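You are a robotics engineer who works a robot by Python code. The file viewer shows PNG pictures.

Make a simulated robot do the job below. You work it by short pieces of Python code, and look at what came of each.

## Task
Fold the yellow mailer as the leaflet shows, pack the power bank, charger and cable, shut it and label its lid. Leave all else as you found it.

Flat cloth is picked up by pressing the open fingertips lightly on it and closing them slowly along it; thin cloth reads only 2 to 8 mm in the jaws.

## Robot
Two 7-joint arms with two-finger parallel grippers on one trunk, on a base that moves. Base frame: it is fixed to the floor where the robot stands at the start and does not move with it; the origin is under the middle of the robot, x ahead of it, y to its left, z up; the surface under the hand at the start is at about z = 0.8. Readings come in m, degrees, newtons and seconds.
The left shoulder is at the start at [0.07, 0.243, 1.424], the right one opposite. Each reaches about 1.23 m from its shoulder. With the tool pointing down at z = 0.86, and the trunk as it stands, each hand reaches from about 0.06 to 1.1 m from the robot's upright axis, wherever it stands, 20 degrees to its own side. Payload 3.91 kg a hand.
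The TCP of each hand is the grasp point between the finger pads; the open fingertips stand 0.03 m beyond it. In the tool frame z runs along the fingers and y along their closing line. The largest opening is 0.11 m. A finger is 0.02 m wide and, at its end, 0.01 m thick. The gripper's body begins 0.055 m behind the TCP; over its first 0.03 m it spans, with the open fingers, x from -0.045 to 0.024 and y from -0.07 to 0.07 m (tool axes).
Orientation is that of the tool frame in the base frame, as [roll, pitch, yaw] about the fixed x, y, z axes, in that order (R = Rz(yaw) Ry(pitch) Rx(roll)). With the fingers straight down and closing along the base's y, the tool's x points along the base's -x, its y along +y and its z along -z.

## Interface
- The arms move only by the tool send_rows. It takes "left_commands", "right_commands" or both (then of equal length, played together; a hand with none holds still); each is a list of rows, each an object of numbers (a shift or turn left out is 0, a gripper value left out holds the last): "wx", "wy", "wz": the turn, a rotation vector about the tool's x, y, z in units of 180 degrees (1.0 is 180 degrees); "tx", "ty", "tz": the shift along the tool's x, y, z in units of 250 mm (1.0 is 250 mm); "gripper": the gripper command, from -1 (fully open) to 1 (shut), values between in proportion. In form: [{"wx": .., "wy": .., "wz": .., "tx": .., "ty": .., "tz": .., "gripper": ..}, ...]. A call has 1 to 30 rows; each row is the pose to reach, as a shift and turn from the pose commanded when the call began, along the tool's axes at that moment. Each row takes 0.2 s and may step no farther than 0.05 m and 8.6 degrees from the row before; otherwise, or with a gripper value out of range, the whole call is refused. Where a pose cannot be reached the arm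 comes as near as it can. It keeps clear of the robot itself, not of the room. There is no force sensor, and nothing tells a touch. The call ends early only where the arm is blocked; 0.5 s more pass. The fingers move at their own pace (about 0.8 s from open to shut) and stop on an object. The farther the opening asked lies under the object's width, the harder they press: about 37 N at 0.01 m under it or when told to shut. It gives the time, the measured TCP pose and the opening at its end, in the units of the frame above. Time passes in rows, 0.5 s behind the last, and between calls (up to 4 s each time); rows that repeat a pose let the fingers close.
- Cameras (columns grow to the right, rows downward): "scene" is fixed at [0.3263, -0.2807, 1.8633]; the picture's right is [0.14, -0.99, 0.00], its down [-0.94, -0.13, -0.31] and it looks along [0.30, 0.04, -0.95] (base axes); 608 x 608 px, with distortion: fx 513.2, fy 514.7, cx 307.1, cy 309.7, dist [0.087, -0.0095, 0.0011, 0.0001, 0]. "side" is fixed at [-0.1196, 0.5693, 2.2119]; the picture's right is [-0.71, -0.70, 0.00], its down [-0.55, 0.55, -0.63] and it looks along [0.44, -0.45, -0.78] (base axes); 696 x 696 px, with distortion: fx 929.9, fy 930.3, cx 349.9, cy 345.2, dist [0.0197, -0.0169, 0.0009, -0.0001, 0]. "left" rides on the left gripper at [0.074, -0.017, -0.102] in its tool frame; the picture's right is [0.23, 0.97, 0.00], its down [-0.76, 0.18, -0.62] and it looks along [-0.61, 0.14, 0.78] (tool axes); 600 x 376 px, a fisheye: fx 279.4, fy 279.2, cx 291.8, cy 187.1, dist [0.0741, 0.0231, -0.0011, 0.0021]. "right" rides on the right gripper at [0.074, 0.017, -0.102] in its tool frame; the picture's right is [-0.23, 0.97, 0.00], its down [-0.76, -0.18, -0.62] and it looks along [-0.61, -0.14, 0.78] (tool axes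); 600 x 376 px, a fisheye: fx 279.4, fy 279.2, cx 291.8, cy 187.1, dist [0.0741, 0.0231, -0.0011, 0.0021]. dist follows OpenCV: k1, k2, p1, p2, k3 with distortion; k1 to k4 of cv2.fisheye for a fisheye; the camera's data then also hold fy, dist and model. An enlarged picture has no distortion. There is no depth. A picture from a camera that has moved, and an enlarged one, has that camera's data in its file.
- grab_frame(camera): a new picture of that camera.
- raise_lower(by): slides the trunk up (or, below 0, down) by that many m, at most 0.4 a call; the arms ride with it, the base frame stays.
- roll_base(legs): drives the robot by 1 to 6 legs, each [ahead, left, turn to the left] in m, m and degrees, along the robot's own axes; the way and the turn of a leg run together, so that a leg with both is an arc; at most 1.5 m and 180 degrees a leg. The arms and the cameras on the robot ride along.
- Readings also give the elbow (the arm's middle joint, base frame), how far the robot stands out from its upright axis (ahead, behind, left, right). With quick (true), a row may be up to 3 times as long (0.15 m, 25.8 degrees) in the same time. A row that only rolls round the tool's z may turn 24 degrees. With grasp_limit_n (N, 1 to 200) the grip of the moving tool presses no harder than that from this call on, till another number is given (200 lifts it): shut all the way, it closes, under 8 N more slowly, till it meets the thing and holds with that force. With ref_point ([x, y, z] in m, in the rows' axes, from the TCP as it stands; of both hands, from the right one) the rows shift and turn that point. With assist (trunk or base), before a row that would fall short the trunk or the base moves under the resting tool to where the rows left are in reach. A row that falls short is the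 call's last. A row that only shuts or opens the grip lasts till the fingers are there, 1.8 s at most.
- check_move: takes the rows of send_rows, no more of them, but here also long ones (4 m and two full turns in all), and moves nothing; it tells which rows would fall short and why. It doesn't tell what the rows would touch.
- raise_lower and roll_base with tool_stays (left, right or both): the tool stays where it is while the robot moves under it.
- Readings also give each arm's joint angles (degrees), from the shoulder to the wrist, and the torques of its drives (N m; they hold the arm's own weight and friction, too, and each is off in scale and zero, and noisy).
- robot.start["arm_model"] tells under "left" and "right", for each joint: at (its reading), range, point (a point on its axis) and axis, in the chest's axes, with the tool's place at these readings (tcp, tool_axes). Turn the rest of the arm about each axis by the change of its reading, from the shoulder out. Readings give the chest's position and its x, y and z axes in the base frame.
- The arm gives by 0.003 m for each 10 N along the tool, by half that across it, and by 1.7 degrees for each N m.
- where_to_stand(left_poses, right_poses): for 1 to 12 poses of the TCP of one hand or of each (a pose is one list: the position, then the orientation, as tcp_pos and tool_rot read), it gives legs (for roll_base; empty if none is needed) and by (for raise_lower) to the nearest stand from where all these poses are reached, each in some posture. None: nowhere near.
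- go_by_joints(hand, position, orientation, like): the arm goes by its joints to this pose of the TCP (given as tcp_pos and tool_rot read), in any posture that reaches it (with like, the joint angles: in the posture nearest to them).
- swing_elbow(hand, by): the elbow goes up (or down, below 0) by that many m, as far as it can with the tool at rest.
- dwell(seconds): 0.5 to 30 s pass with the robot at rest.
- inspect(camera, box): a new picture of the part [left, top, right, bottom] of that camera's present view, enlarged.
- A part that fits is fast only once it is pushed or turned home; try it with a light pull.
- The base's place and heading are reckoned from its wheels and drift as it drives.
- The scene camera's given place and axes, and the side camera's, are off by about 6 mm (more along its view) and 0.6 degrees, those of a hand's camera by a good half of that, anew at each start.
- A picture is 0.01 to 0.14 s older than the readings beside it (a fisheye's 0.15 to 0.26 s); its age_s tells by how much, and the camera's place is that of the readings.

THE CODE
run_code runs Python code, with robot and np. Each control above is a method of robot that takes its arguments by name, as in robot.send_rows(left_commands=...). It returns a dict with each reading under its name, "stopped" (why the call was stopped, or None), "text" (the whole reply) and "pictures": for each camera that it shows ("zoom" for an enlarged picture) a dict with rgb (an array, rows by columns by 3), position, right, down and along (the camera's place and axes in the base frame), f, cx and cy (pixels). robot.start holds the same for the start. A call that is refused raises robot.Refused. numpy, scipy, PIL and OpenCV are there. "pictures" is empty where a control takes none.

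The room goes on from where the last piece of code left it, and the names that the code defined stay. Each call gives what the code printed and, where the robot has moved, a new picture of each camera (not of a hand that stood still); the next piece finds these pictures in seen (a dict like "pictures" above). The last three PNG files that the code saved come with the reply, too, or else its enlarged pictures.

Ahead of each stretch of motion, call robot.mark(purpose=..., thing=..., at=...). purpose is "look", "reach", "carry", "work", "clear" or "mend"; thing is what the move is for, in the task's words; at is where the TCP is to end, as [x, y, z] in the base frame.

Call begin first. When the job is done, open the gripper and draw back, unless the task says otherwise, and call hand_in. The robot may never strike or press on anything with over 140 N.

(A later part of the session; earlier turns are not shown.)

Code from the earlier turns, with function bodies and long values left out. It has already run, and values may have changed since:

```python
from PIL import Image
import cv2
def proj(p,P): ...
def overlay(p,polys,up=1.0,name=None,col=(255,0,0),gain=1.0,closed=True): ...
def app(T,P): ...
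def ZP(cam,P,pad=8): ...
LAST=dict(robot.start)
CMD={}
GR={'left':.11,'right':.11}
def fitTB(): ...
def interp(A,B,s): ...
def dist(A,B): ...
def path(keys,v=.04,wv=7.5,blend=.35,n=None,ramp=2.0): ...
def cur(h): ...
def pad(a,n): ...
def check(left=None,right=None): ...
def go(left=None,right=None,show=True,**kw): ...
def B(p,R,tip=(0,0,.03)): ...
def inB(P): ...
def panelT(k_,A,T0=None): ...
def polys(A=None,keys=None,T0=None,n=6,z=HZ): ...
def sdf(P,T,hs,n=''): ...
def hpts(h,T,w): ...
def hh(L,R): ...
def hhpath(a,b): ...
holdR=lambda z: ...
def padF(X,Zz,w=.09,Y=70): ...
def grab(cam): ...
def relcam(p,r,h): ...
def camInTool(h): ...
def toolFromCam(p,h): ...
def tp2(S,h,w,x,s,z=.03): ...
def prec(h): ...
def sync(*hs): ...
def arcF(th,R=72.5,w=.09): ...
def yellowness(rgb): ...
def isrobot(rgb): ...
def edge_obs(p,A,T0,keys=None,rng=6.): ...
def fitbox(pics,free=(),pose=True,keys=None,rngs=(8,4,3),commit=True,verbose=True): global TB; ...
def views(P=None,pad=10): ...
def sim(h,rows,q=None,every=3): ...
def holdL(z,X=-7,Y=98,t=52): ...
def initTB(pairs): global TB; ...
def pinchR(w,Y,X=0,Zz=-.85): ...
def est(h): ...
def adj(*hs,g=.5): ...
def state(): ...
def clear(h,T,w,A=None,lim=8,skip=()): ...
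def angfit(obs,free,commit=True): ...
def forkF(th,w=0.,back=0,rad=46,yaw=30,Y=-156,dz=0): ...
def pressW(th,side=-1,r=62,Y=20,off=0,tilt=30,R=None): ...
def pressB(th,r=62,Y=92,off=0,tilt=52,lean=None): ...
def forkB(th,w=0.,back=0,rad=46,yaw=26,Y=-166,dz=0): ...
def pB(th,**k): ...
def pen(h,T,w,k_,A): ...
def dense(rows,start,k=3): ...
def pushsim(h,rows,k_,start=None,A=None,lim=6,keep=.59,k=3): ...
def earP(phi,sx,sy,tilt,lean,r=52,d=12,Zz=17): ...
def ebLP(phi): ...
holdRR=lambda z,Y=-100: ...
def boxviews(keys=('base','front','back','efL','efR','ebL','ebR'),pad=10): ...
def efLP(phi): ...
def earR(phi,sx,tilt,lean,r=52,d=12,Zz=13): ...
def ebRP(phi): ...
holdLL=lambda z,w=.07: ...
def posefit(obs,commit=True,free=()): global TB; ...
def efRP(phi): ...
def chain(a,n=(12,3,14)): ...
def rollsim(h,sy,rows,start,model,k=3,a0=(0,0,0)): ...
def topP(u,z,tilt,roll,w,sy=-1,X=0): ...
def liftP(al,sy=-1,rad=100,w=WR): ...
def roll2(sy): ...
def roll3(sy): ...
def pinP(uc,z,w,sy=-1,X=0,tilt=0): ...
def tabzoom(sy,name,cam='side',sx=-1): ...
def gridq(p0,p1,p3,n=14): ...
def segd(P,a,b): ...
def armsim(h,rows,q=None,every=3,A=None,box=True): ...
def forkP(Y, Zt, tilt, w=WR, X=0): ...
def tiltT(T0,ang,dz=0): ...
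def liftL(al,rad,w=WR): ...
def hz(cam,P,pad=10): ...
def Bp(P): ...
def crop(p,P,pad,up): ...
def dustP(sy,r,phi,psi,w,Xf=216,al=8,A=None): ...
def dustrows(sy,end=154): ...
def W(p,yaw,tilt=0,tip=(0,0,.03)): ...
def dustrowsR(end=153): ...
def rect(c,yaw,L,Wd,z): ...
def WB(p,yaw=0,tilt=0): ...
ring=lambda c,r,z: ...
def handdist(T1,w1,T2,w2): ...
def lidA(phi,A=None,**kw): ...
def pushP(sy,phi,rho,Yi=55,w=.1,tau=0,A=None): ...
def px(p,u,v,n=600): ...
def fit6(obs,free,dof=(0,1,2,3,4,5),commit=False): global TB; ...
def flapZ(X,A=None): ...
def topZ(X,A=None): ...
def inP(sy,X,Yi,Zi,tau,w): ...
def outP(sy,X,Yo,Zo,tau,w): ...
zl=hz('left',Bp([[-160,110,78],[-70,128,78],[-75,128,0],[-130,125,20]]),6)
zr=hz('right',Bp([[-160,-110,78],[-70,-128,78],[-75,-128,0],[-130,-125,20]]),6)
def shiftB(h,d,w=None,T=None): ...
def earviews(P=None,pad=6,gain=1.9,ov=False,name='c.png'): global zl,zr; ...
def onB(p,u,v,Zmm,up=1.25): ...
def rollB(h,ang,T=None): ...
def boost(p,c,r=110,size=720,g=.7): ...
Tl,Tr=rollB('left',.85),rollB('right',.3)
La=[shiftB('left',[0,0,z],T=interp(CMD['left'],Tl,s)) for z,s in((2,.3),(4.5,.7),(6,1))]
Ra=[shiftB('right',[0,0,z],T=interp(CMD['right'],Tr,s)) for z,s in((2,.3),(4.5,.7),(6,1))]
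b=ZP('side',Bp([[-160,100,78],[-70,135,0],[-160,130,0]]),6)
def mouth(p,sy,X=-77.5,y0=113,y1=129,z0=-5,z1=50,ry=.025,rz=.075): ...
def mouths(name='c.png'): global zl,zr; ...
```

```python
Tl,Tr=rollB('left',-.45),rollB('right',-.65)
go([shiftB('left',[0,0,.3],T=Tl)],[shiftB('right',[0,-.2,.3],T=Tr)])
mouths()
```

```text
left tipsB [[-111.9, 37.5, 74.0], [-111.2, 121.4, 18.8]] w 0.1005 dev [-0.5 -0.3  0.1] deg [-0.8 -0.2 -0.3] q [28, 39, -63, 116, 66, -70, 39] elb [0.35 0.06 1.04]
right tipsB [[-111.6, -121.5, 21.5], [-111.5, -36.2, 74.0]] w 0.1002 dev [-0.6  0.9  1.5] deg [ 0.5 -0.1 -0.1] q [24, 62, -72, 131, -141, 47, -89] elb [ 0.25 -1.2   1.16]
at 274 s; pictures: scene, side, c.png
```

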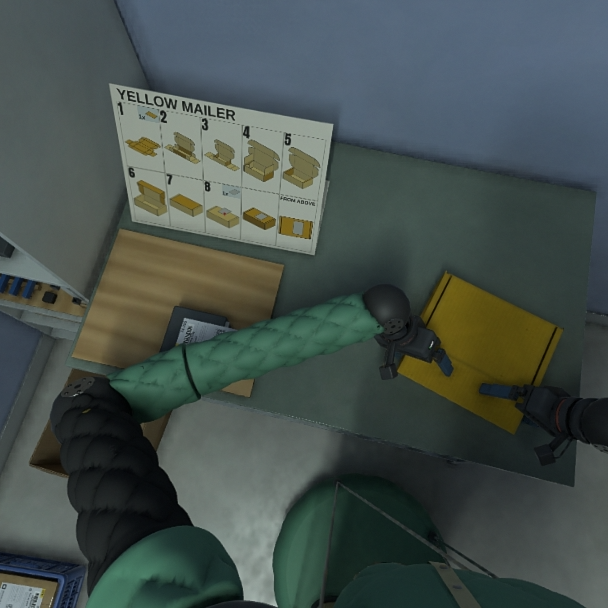

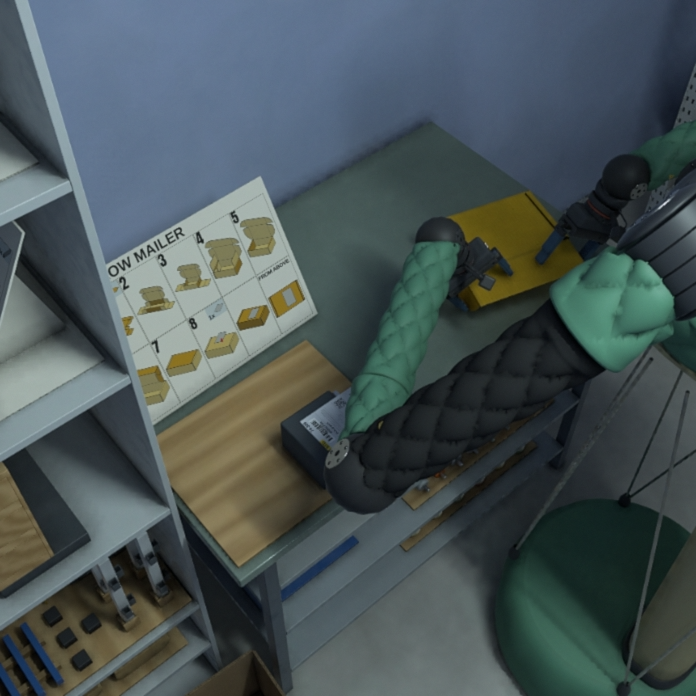

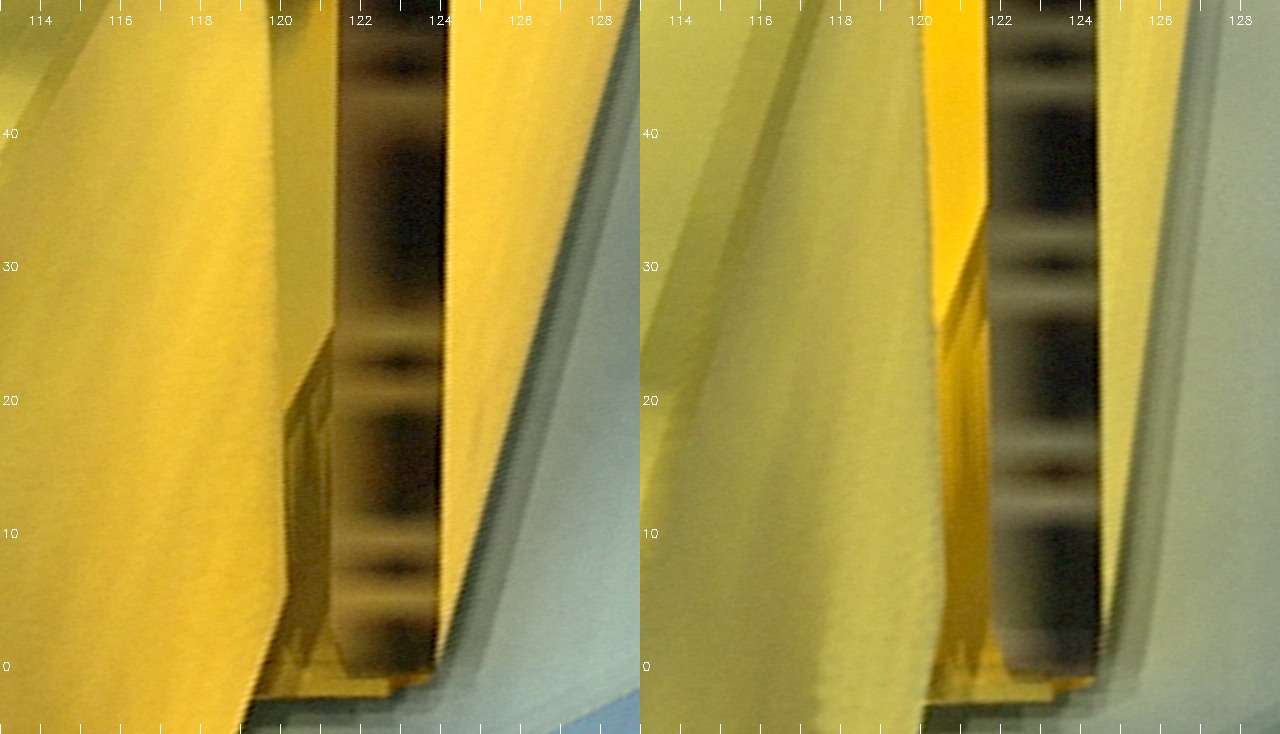

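```python
def tipzoom(h,pad=14):
    sy=1 if h=='left' else -1; M=est(h); w=LAST[h+'_gripper_width']
    return hz(h,app(M,[[.01,sy*w/2,.03],[-.01,sy*w/2,.03]]),pad)
tl,tr=tipzoom('left'),tipzoom('right')
Image.fromarray(np.hstack([overlay(p,[],1.25,gain=2.0) for p in(tl,tr)])).save('c.png')
a,b=views(pad=12); overlay(a,polys(keys=['lid','topL','topR']),1.6,'a.png',gain=1.5)
z1=ZP('side',Bp([[60,-105,70],[90,-130,80]]),5); z2=ZP('scene',Bp([[60,105,70],[90,130,80]]),5); z3=ZP('side',Bp([[-95,-105,70],[-65,-130,80]]),5); z4=ZP('scene',Bp([[60,-105,70],[90,-130,80]]),5)
ims=[cv2.resize(overlay(p,[],1,gain=1.6),(600,600)) for p in(z1,z2,z3,z4)]
Image.fromarray(np.vstack([np.hstack(ims[:2]),np.hstack(ims[2:])])).save('b.png')
```

```text
at 274 s; pictures: c.png, a.png, b.png
```

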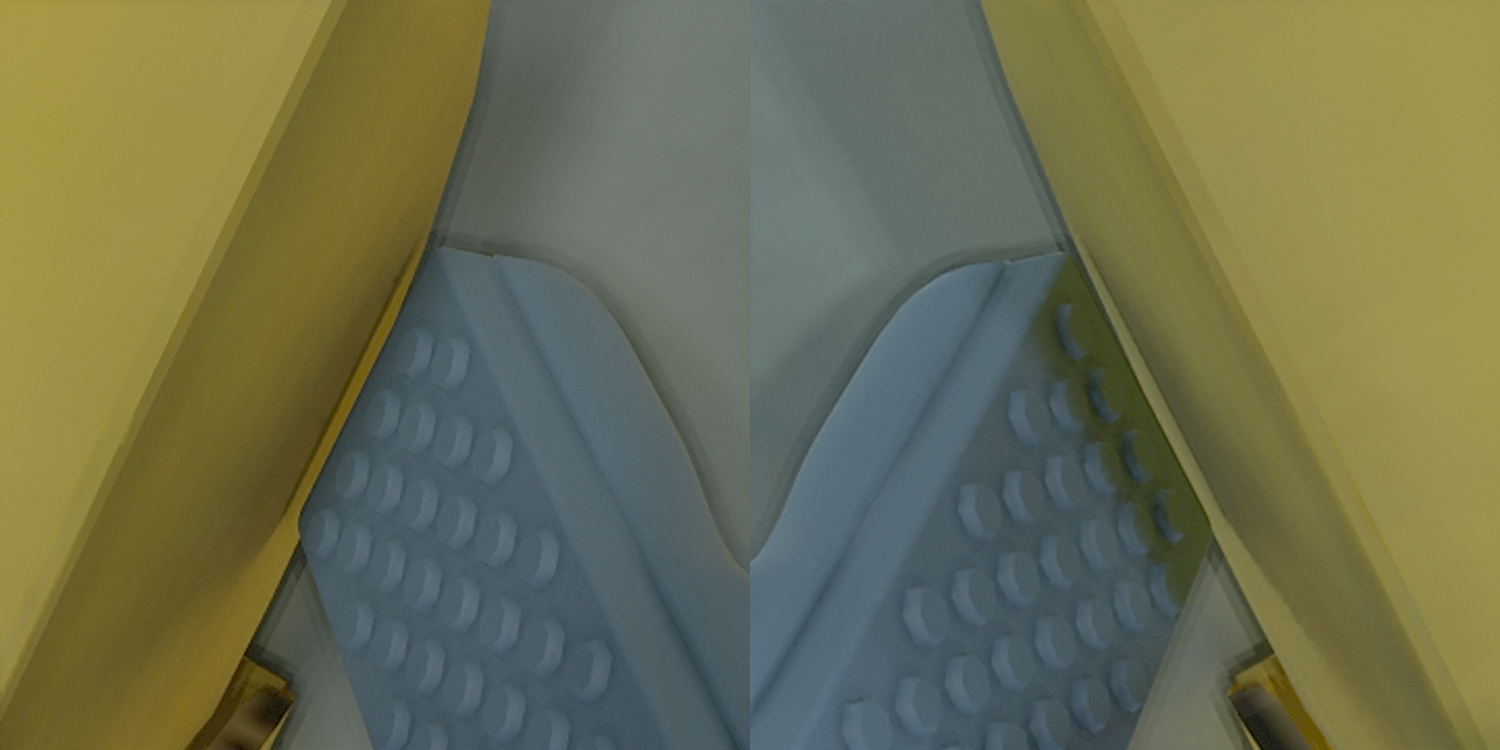

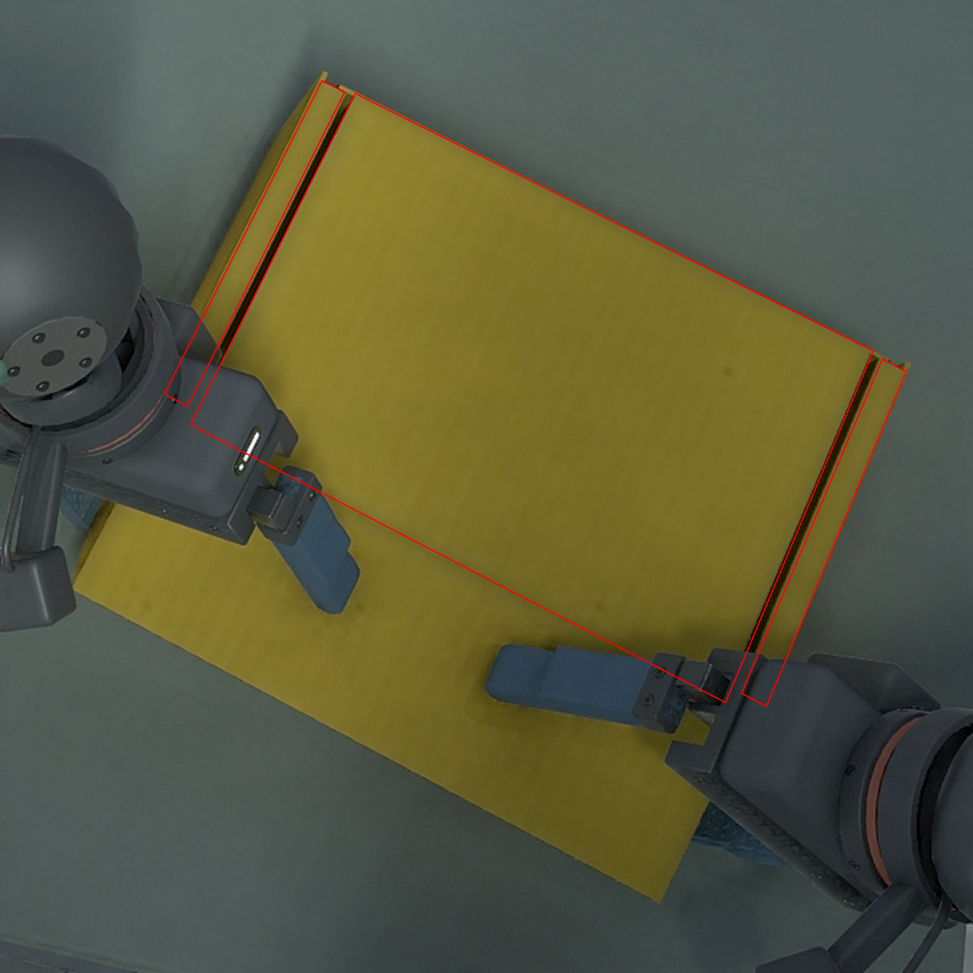

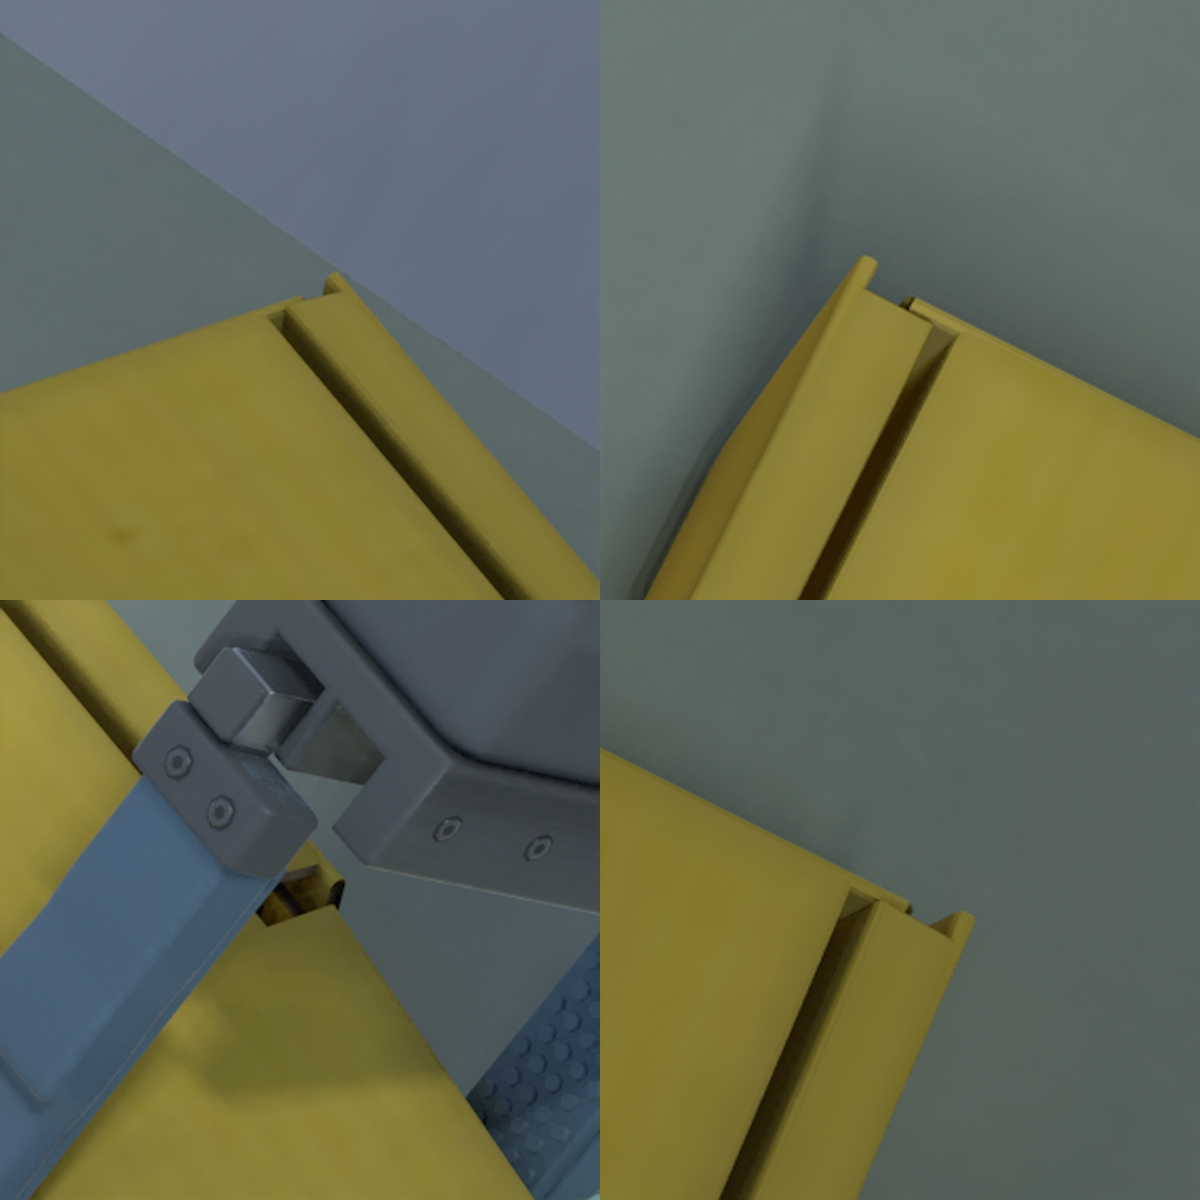

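```python
state()
views()
```

```text
left tipsB [[-111.9, 37.5, 74.0], [-111.2, 121.4, 18.8]] w 0.1005 dev [-0.5 -0.3  0.1] deg [-0.8 -0.2 -0.3] q [28, 39, -63, 116, 66, -70, 39] elb [0.35 0.06 1.04]
right tipsB [[-111.6, -121.5, 21.5], [-111.5, -36.2, 74.0]] w 0.1002 dev [-0.6  0.9  1.5] deg [ 0.5 -0.1 -0.1] q [24, 62, -72, 131, -141, 47, -89] elb [ 0.25 -1.2   1.16]
at 274 s; pictures: 680_zoom.png, 681_zoom.png
```

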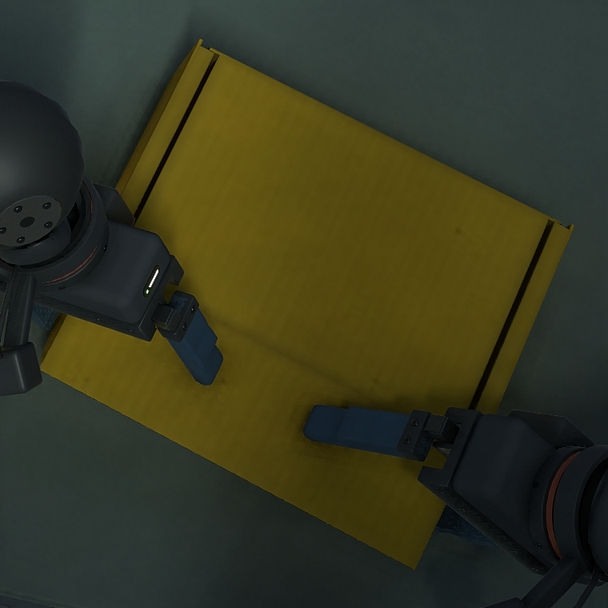

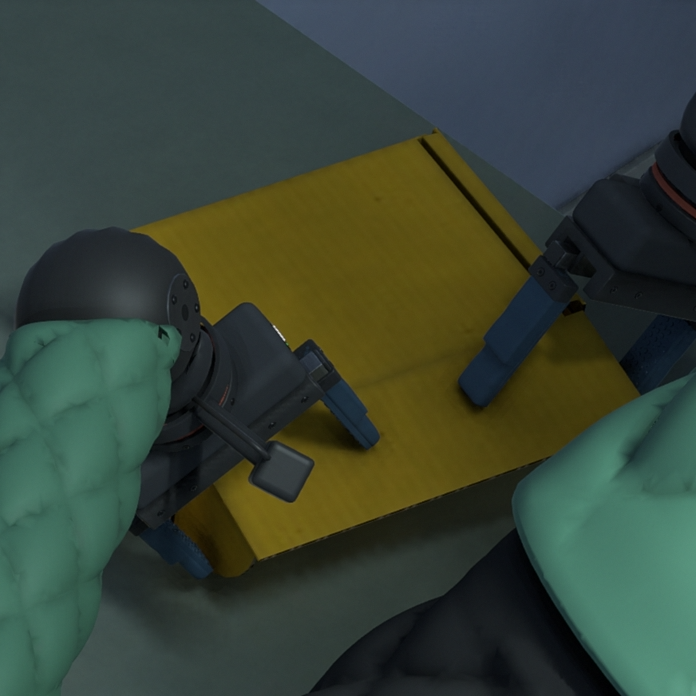

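```python
import inspect as _i
mouths()
pl=grab('left'); pr=grab('right')
from PIL import Image
Image.fromarray(np.vstack([pl['rgb'],pr['rgb']])).resize((1200,1504)).save('a.png')
```

```text
at 274 s; pictures: c.png, a.png
```

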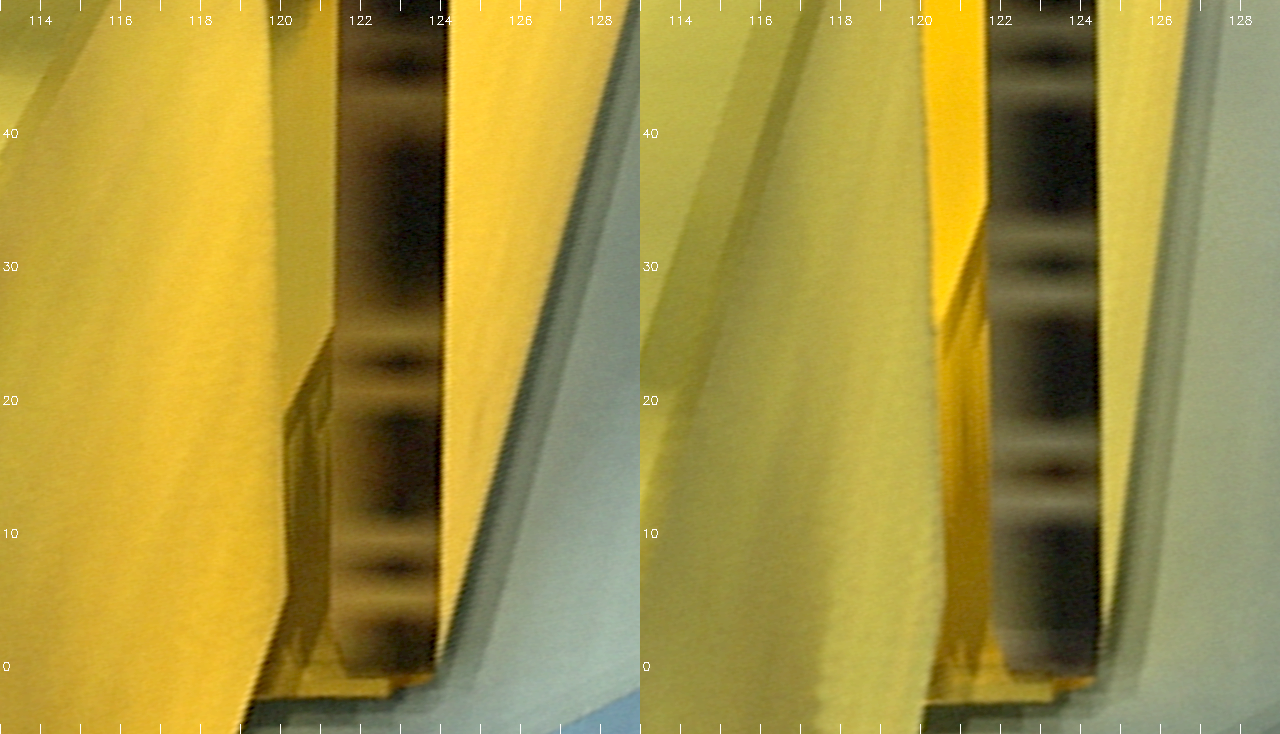

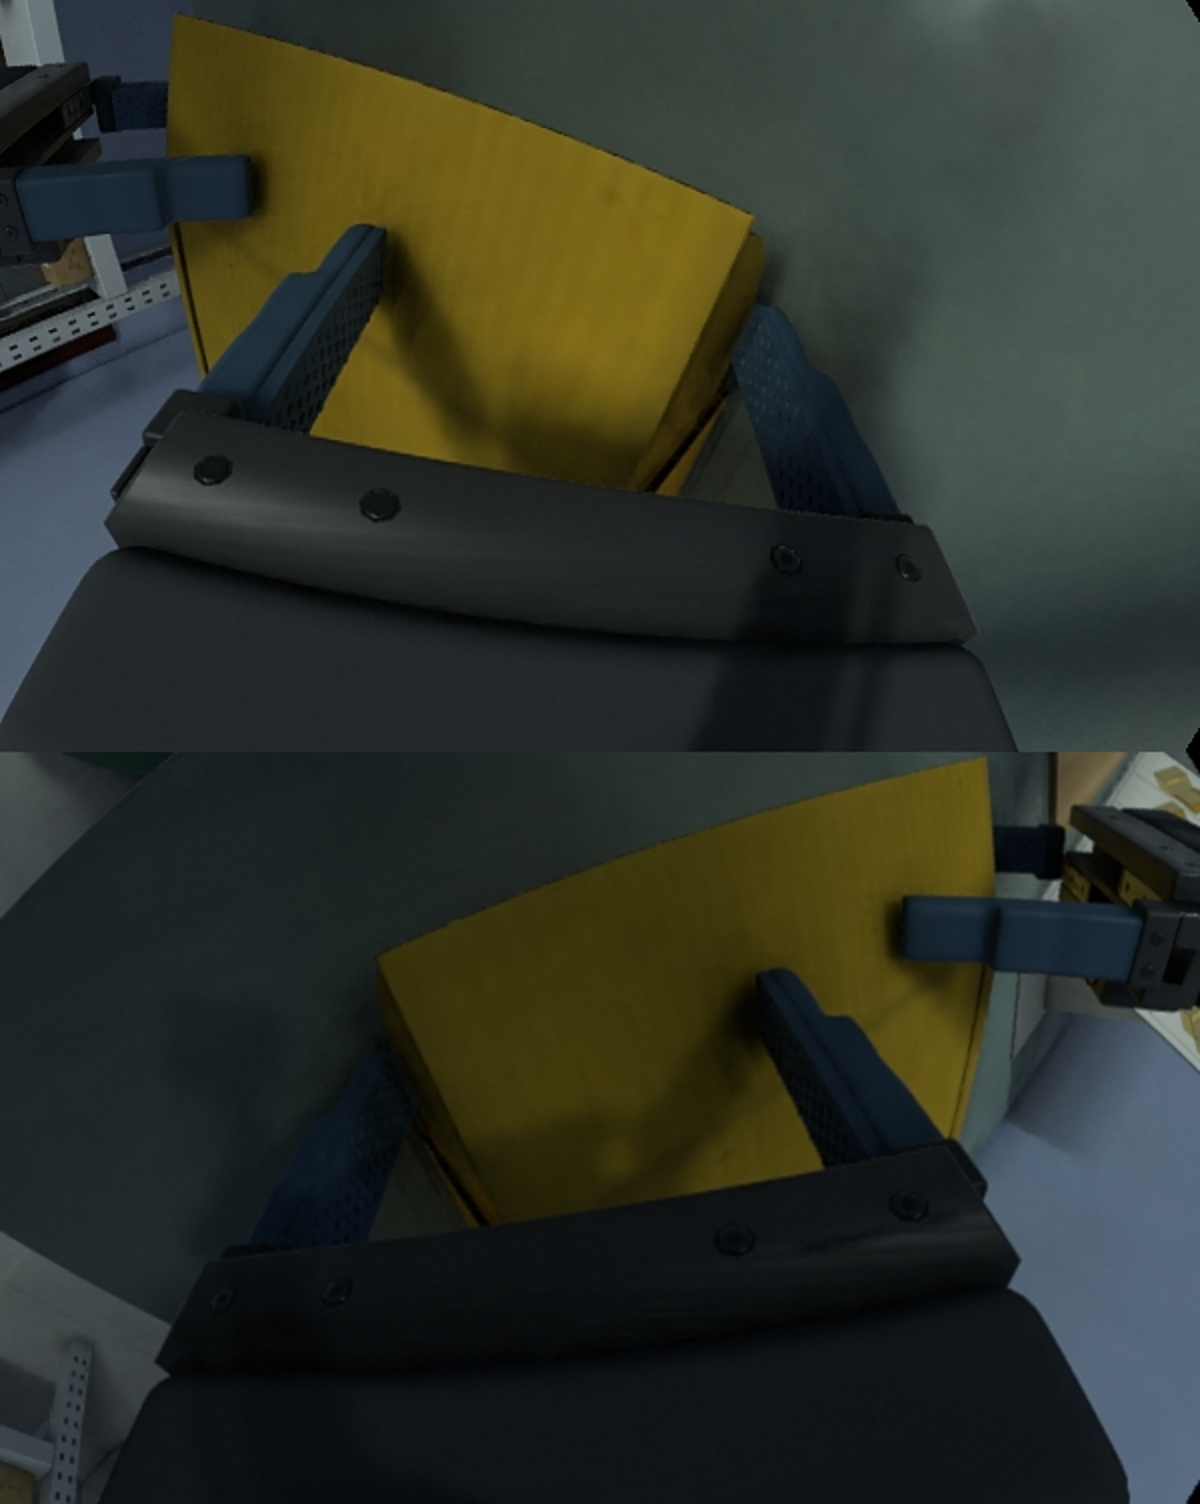

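```python
robot.mark(purpose='mend',thing='lock ears of the mailer',at=list(map(float,shiftB('left',[0,1.0,1.5])[0][:3,3])))
go(left=[shiftB('left',[0,0.3,1.5]),shiftB('left',[0,1.0,1.5])],right=[shiftB('right',[0,-0.3,1.5]),shiftB('right',[0,-1.0,1.5])])
mouths()
```

```text
left tipsB [[-112.0, 38.5, 74.8], [-111.3, 122.9, 20.4]] w 0.1004 dev [-0.7 -0.3 -0. ] deg [-0.3 -0.4 -0.2] q [28, 39, -63, 116, 66, -70, 40] elb [0.35 0.06 1.04]
right tipsB [[-111.5, -123.9, 21.8], [-111.5, -38.5, 74.2]] w 0.1002 dev [-0.5 -0.4  0.3] deg [ 0.4 -0.  -0. ] q [24, 62, -72, 131, -141, 47, -89] elb [ 0.25 -1.2   1.16]
at 275 s; pictures: scene, side, c.png
```

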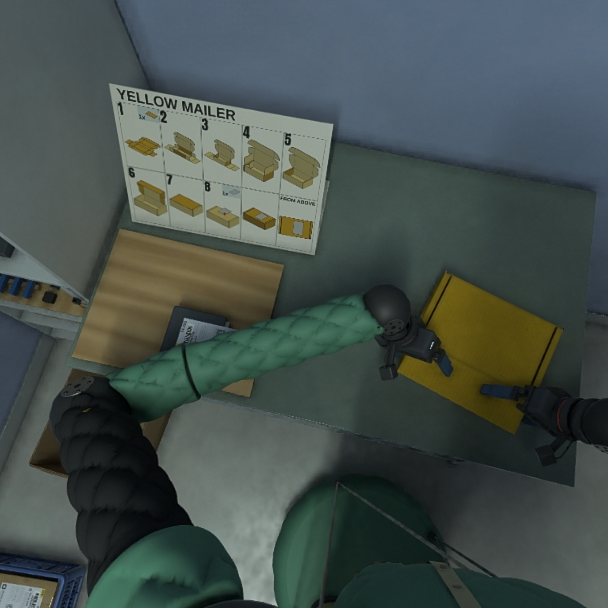

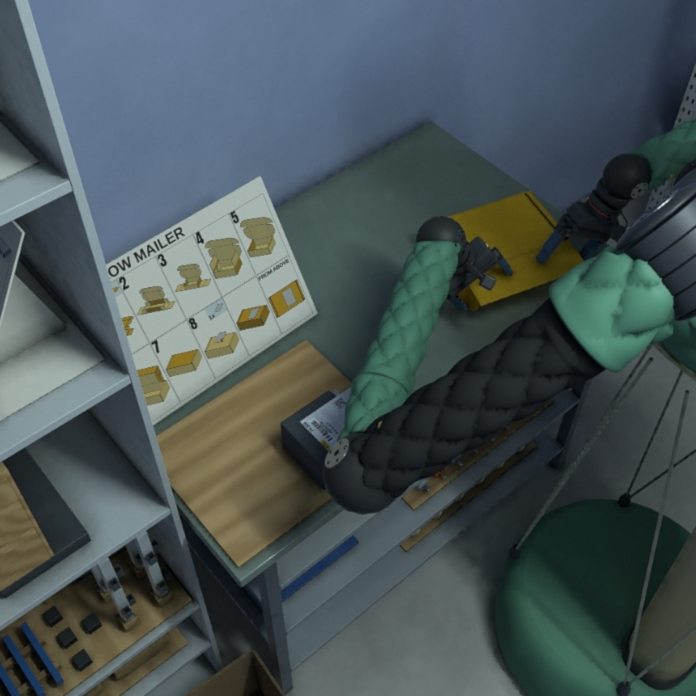

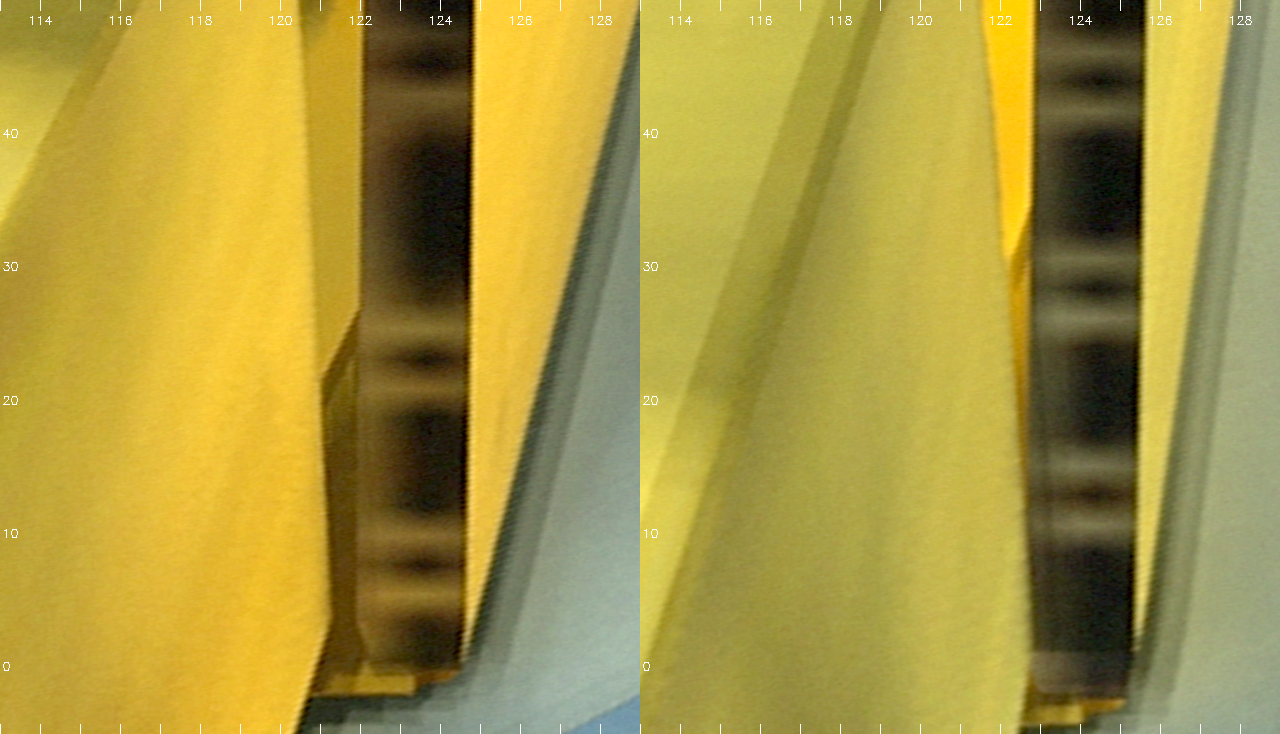

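```python
robot.mark(purpose='work',thing='front flap of the mailer',at=list(map(float,shiftB('left',[0.5,0.5,-3.5])[0][:3,3])))
go(left=[shiftB('left',[0,0.5,-0.5]),shiftB('left',[0.2,0.5,-2]),shiftB('left',[0.5,0.5,-3.5])],right=[shiftB('right',[0,0,-0.5]),shiftB('right',[0.2,0,-2]),shiftB('right',[0.5,0,-3.5])])
mouths()
```

```text
left tipsB [[-112.4, 38.4, 75.1], [-111.2, 122.9, 19.7]] w 0.1011 dev [-1.4 -0.6  3.2] deg [-0.7 -0.5 -0.4] q [28, 39, -63, 116, 66, -70, 39] elb [0.35 0.06 1.04]
right tipsB [[-110.6, -123.2, 21.3], [-110.7, -37.8, 74.2]] w 0.1005 dev [-0.2  0.2  3.5] deg [ 0.6 -0.2  0. ] q [24, 62, -72, 131, -141, 47, -89] elb [ 0.25 -1.2   1.17]
at 276 s; pictures: scene, side, c.png
```

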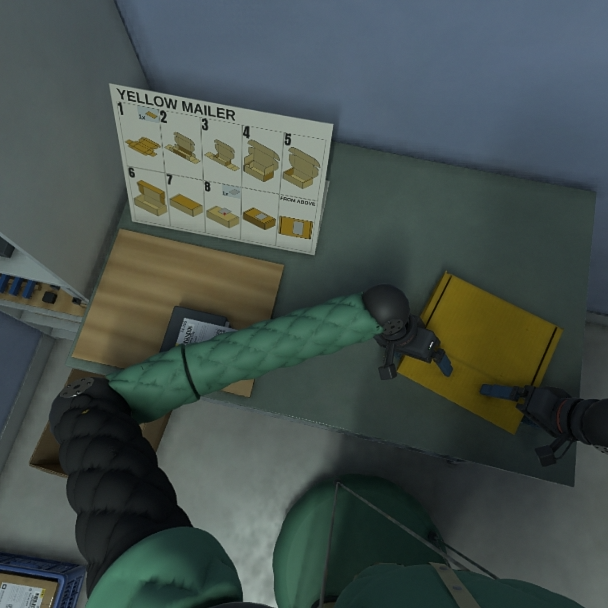

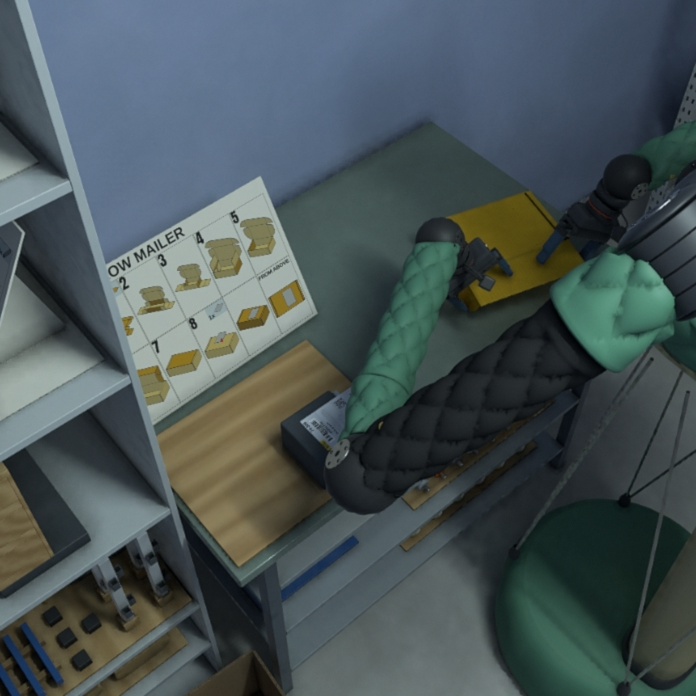

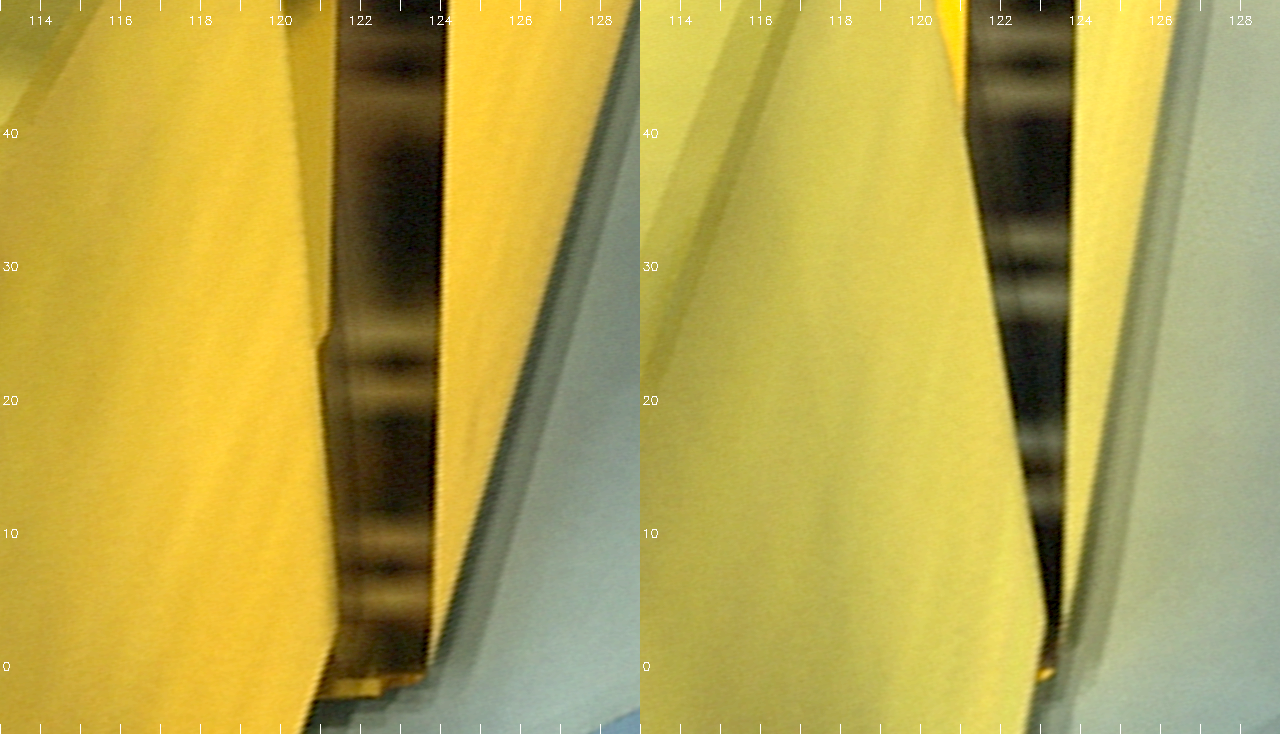

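```python
zl0,zr0=zl,zr
a=tipzoom('left',22); b=tipzoom('right',22)
Image.fromarray(np.hstack([overlay(a,[],1.2,gain=2.0),overlay(b,[],1.2,gain=2.0)])).save('a.png')
earviews(name='b.png')
```

```text
at 276 s; pictures: a.png, b.png
```

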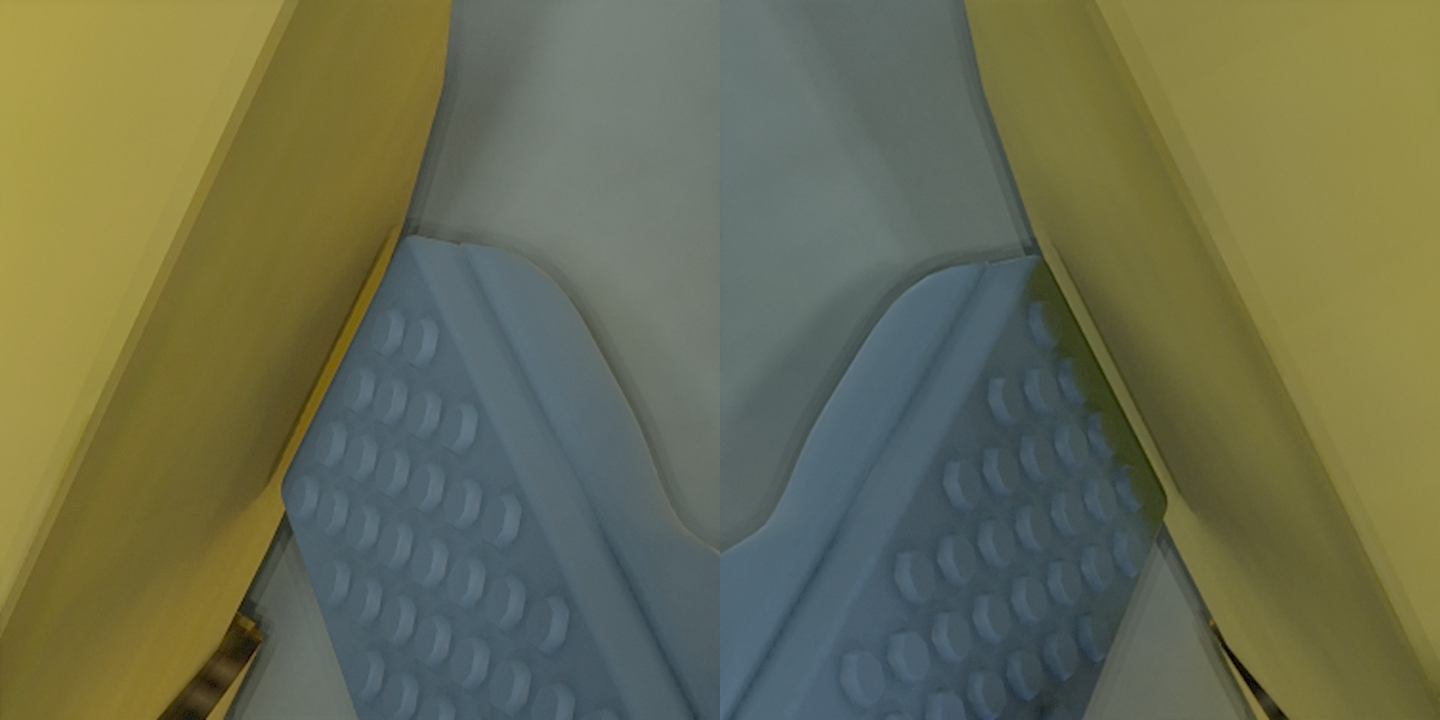

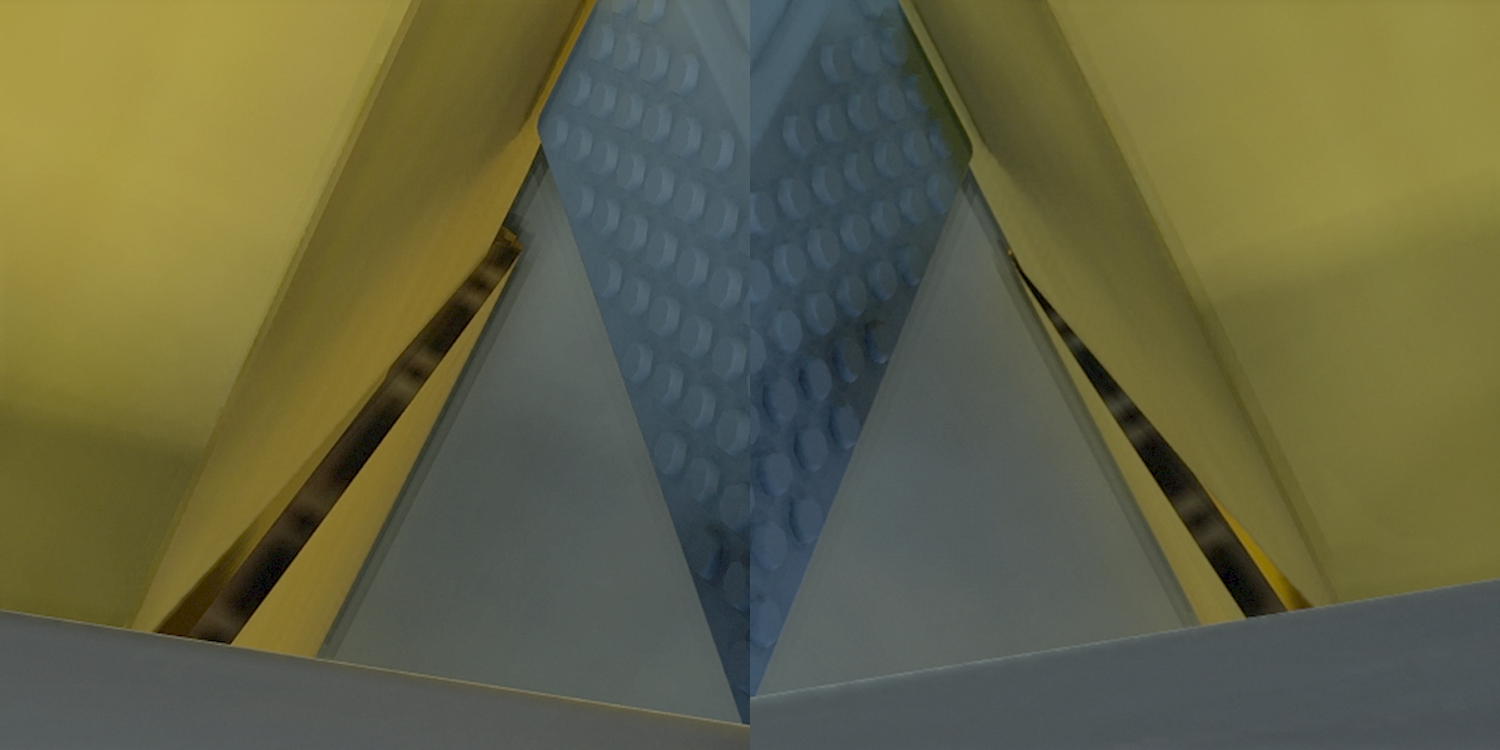

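```python
robot.mark(purpose='work',thing='lock ears of the mailer',at=list(map(float,rollB('right',1.6)[0][:3,3])))
go(left=[rollB('left',0.25),rollB('left',0.5),rollB('left',0.6)],right=[rollB('right',0.6),rollB('right',1.2),rollB('right',1.6)])
mouths()
```

```text
Traceback (most recent call last):
  File "code134", line 1, in <module>
    robot.mark(purpose='work',thing='lock ears of the mailer',at=list(map(float,rollB('right',1.6)[0][:3,3])))
                                                                                ~~~~~~~~~~~~~~~~~~~~~^^^^^^
IndexError: too many indices for array: array is 1-dimensional, but 2 were indexed
at 276 s; pictures: none, as the robot has not moved
```

```python
rb=lambda h,a,T=None:(rollB(h,a,T),GR[h])
def mk(purpose,thing,T): robot.mark(purpose=purpose,thing=thing,at=[float(x) for x in (T[0] if isinstance(T,tuple) else T)[:3,3]])
mk('work','lock ears of the mailer',rb('right',1.6))
go(left=[rb('left',0.25),rb('left',0.5),rb('left',0.6)],right=[rb('right',0.6),rb('right',1.2),rb('right',1.6)])
mouths()
```

```text
left tipsB [[-112.2, 37.7, 75.5], [-111.0, 121.7, 19.4]] w 0.101 dev [-1.2 -1.3  3.7] deg [-0.6 -0.5 -0.4] q [28, 39, -63, 116, 67, -70, 38] elb [0.35 0.06 1.04]
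right tipsB [[-111.0, -122.4, 18.7], [-111.0, -38.4, 74.0]] w 0.1006 dev [-0.6 -0.4  3.3] deg [ 0.6 -0.1 -0.1] q [23, 62, -72, 131, -141, 45, -90] elb [ 0.25 -1.2   1.17]
at 277 s; pictures: scene, side, c.png
```

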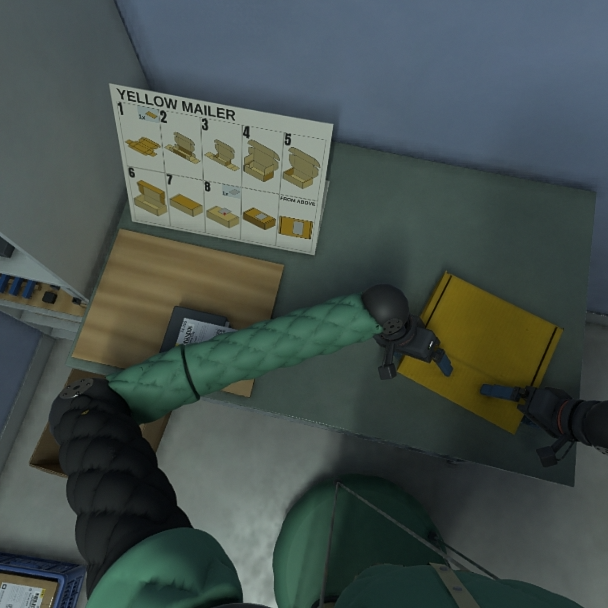

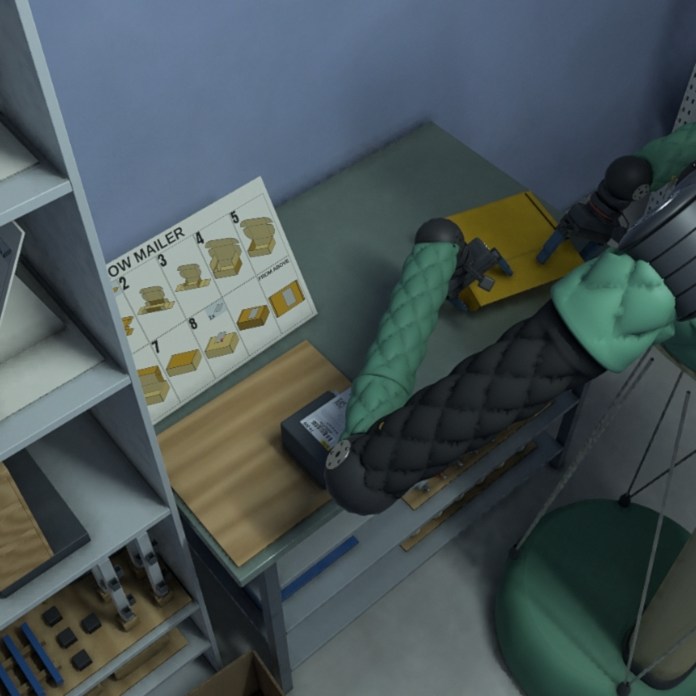

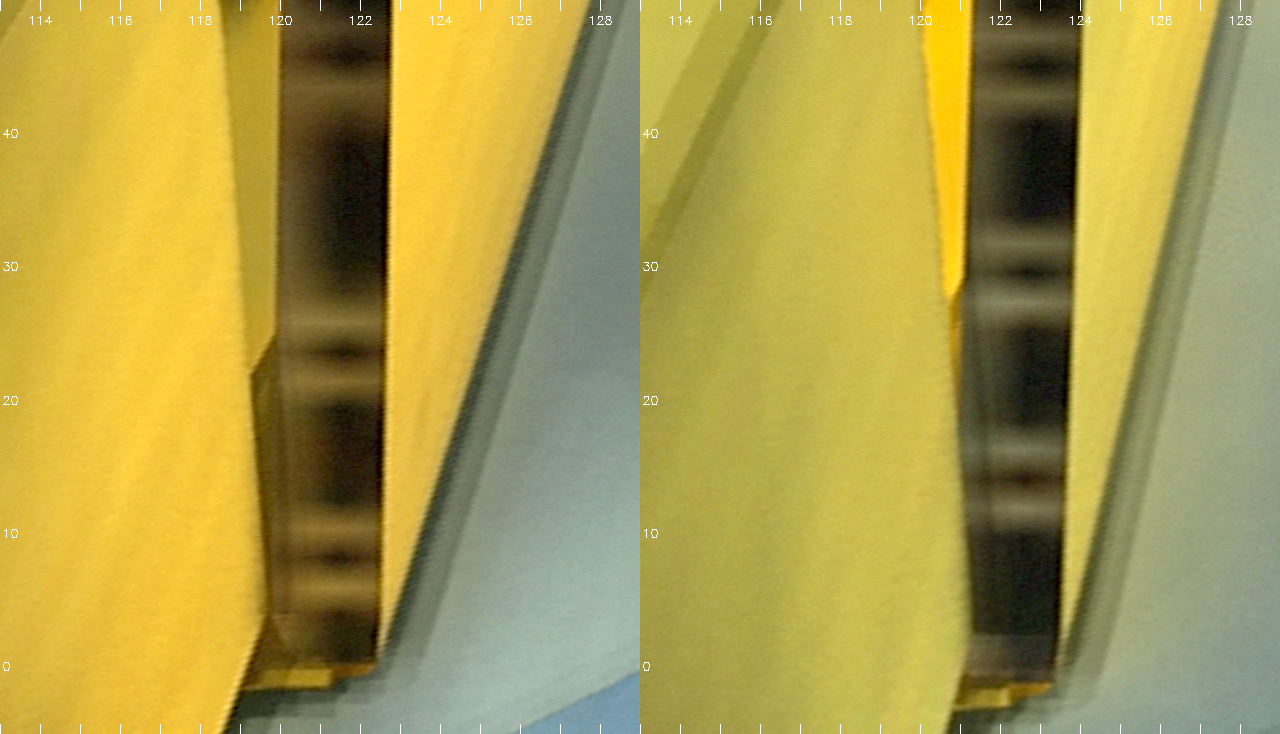

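```python
mk('work','lock ears of the mailer',rb('right',0.7))
go(left=[rb('left',0.05),rb('left',0.1)],right=[rb('right',0.4),rb('right',0.7)])
mouths()
```

```text
left tipsB [[-111.6, 39.2, 73.5], [-110.8, 122.7, 17.3]] w 0.1006 dev [-0.8  0.   1.7] deg [-0.7 -0.3 -0.3] q [28, 39, -63, 116, 67, -69, 38] elb [0.35 0.06 1.04]
right tipsB [[-111.4, -120.8, 17.8], [-111.3, -37.8, 73.7]] w 0.1001 dev [-0.9  0.4  3.2] deg [ 0.5 -0.2 -0.1] q [23, 62, -72, 131, -141, 44, -90] elb [ 0.25 -1.2   1.16]
at 278 s; pictures: scene, side, c.png
```

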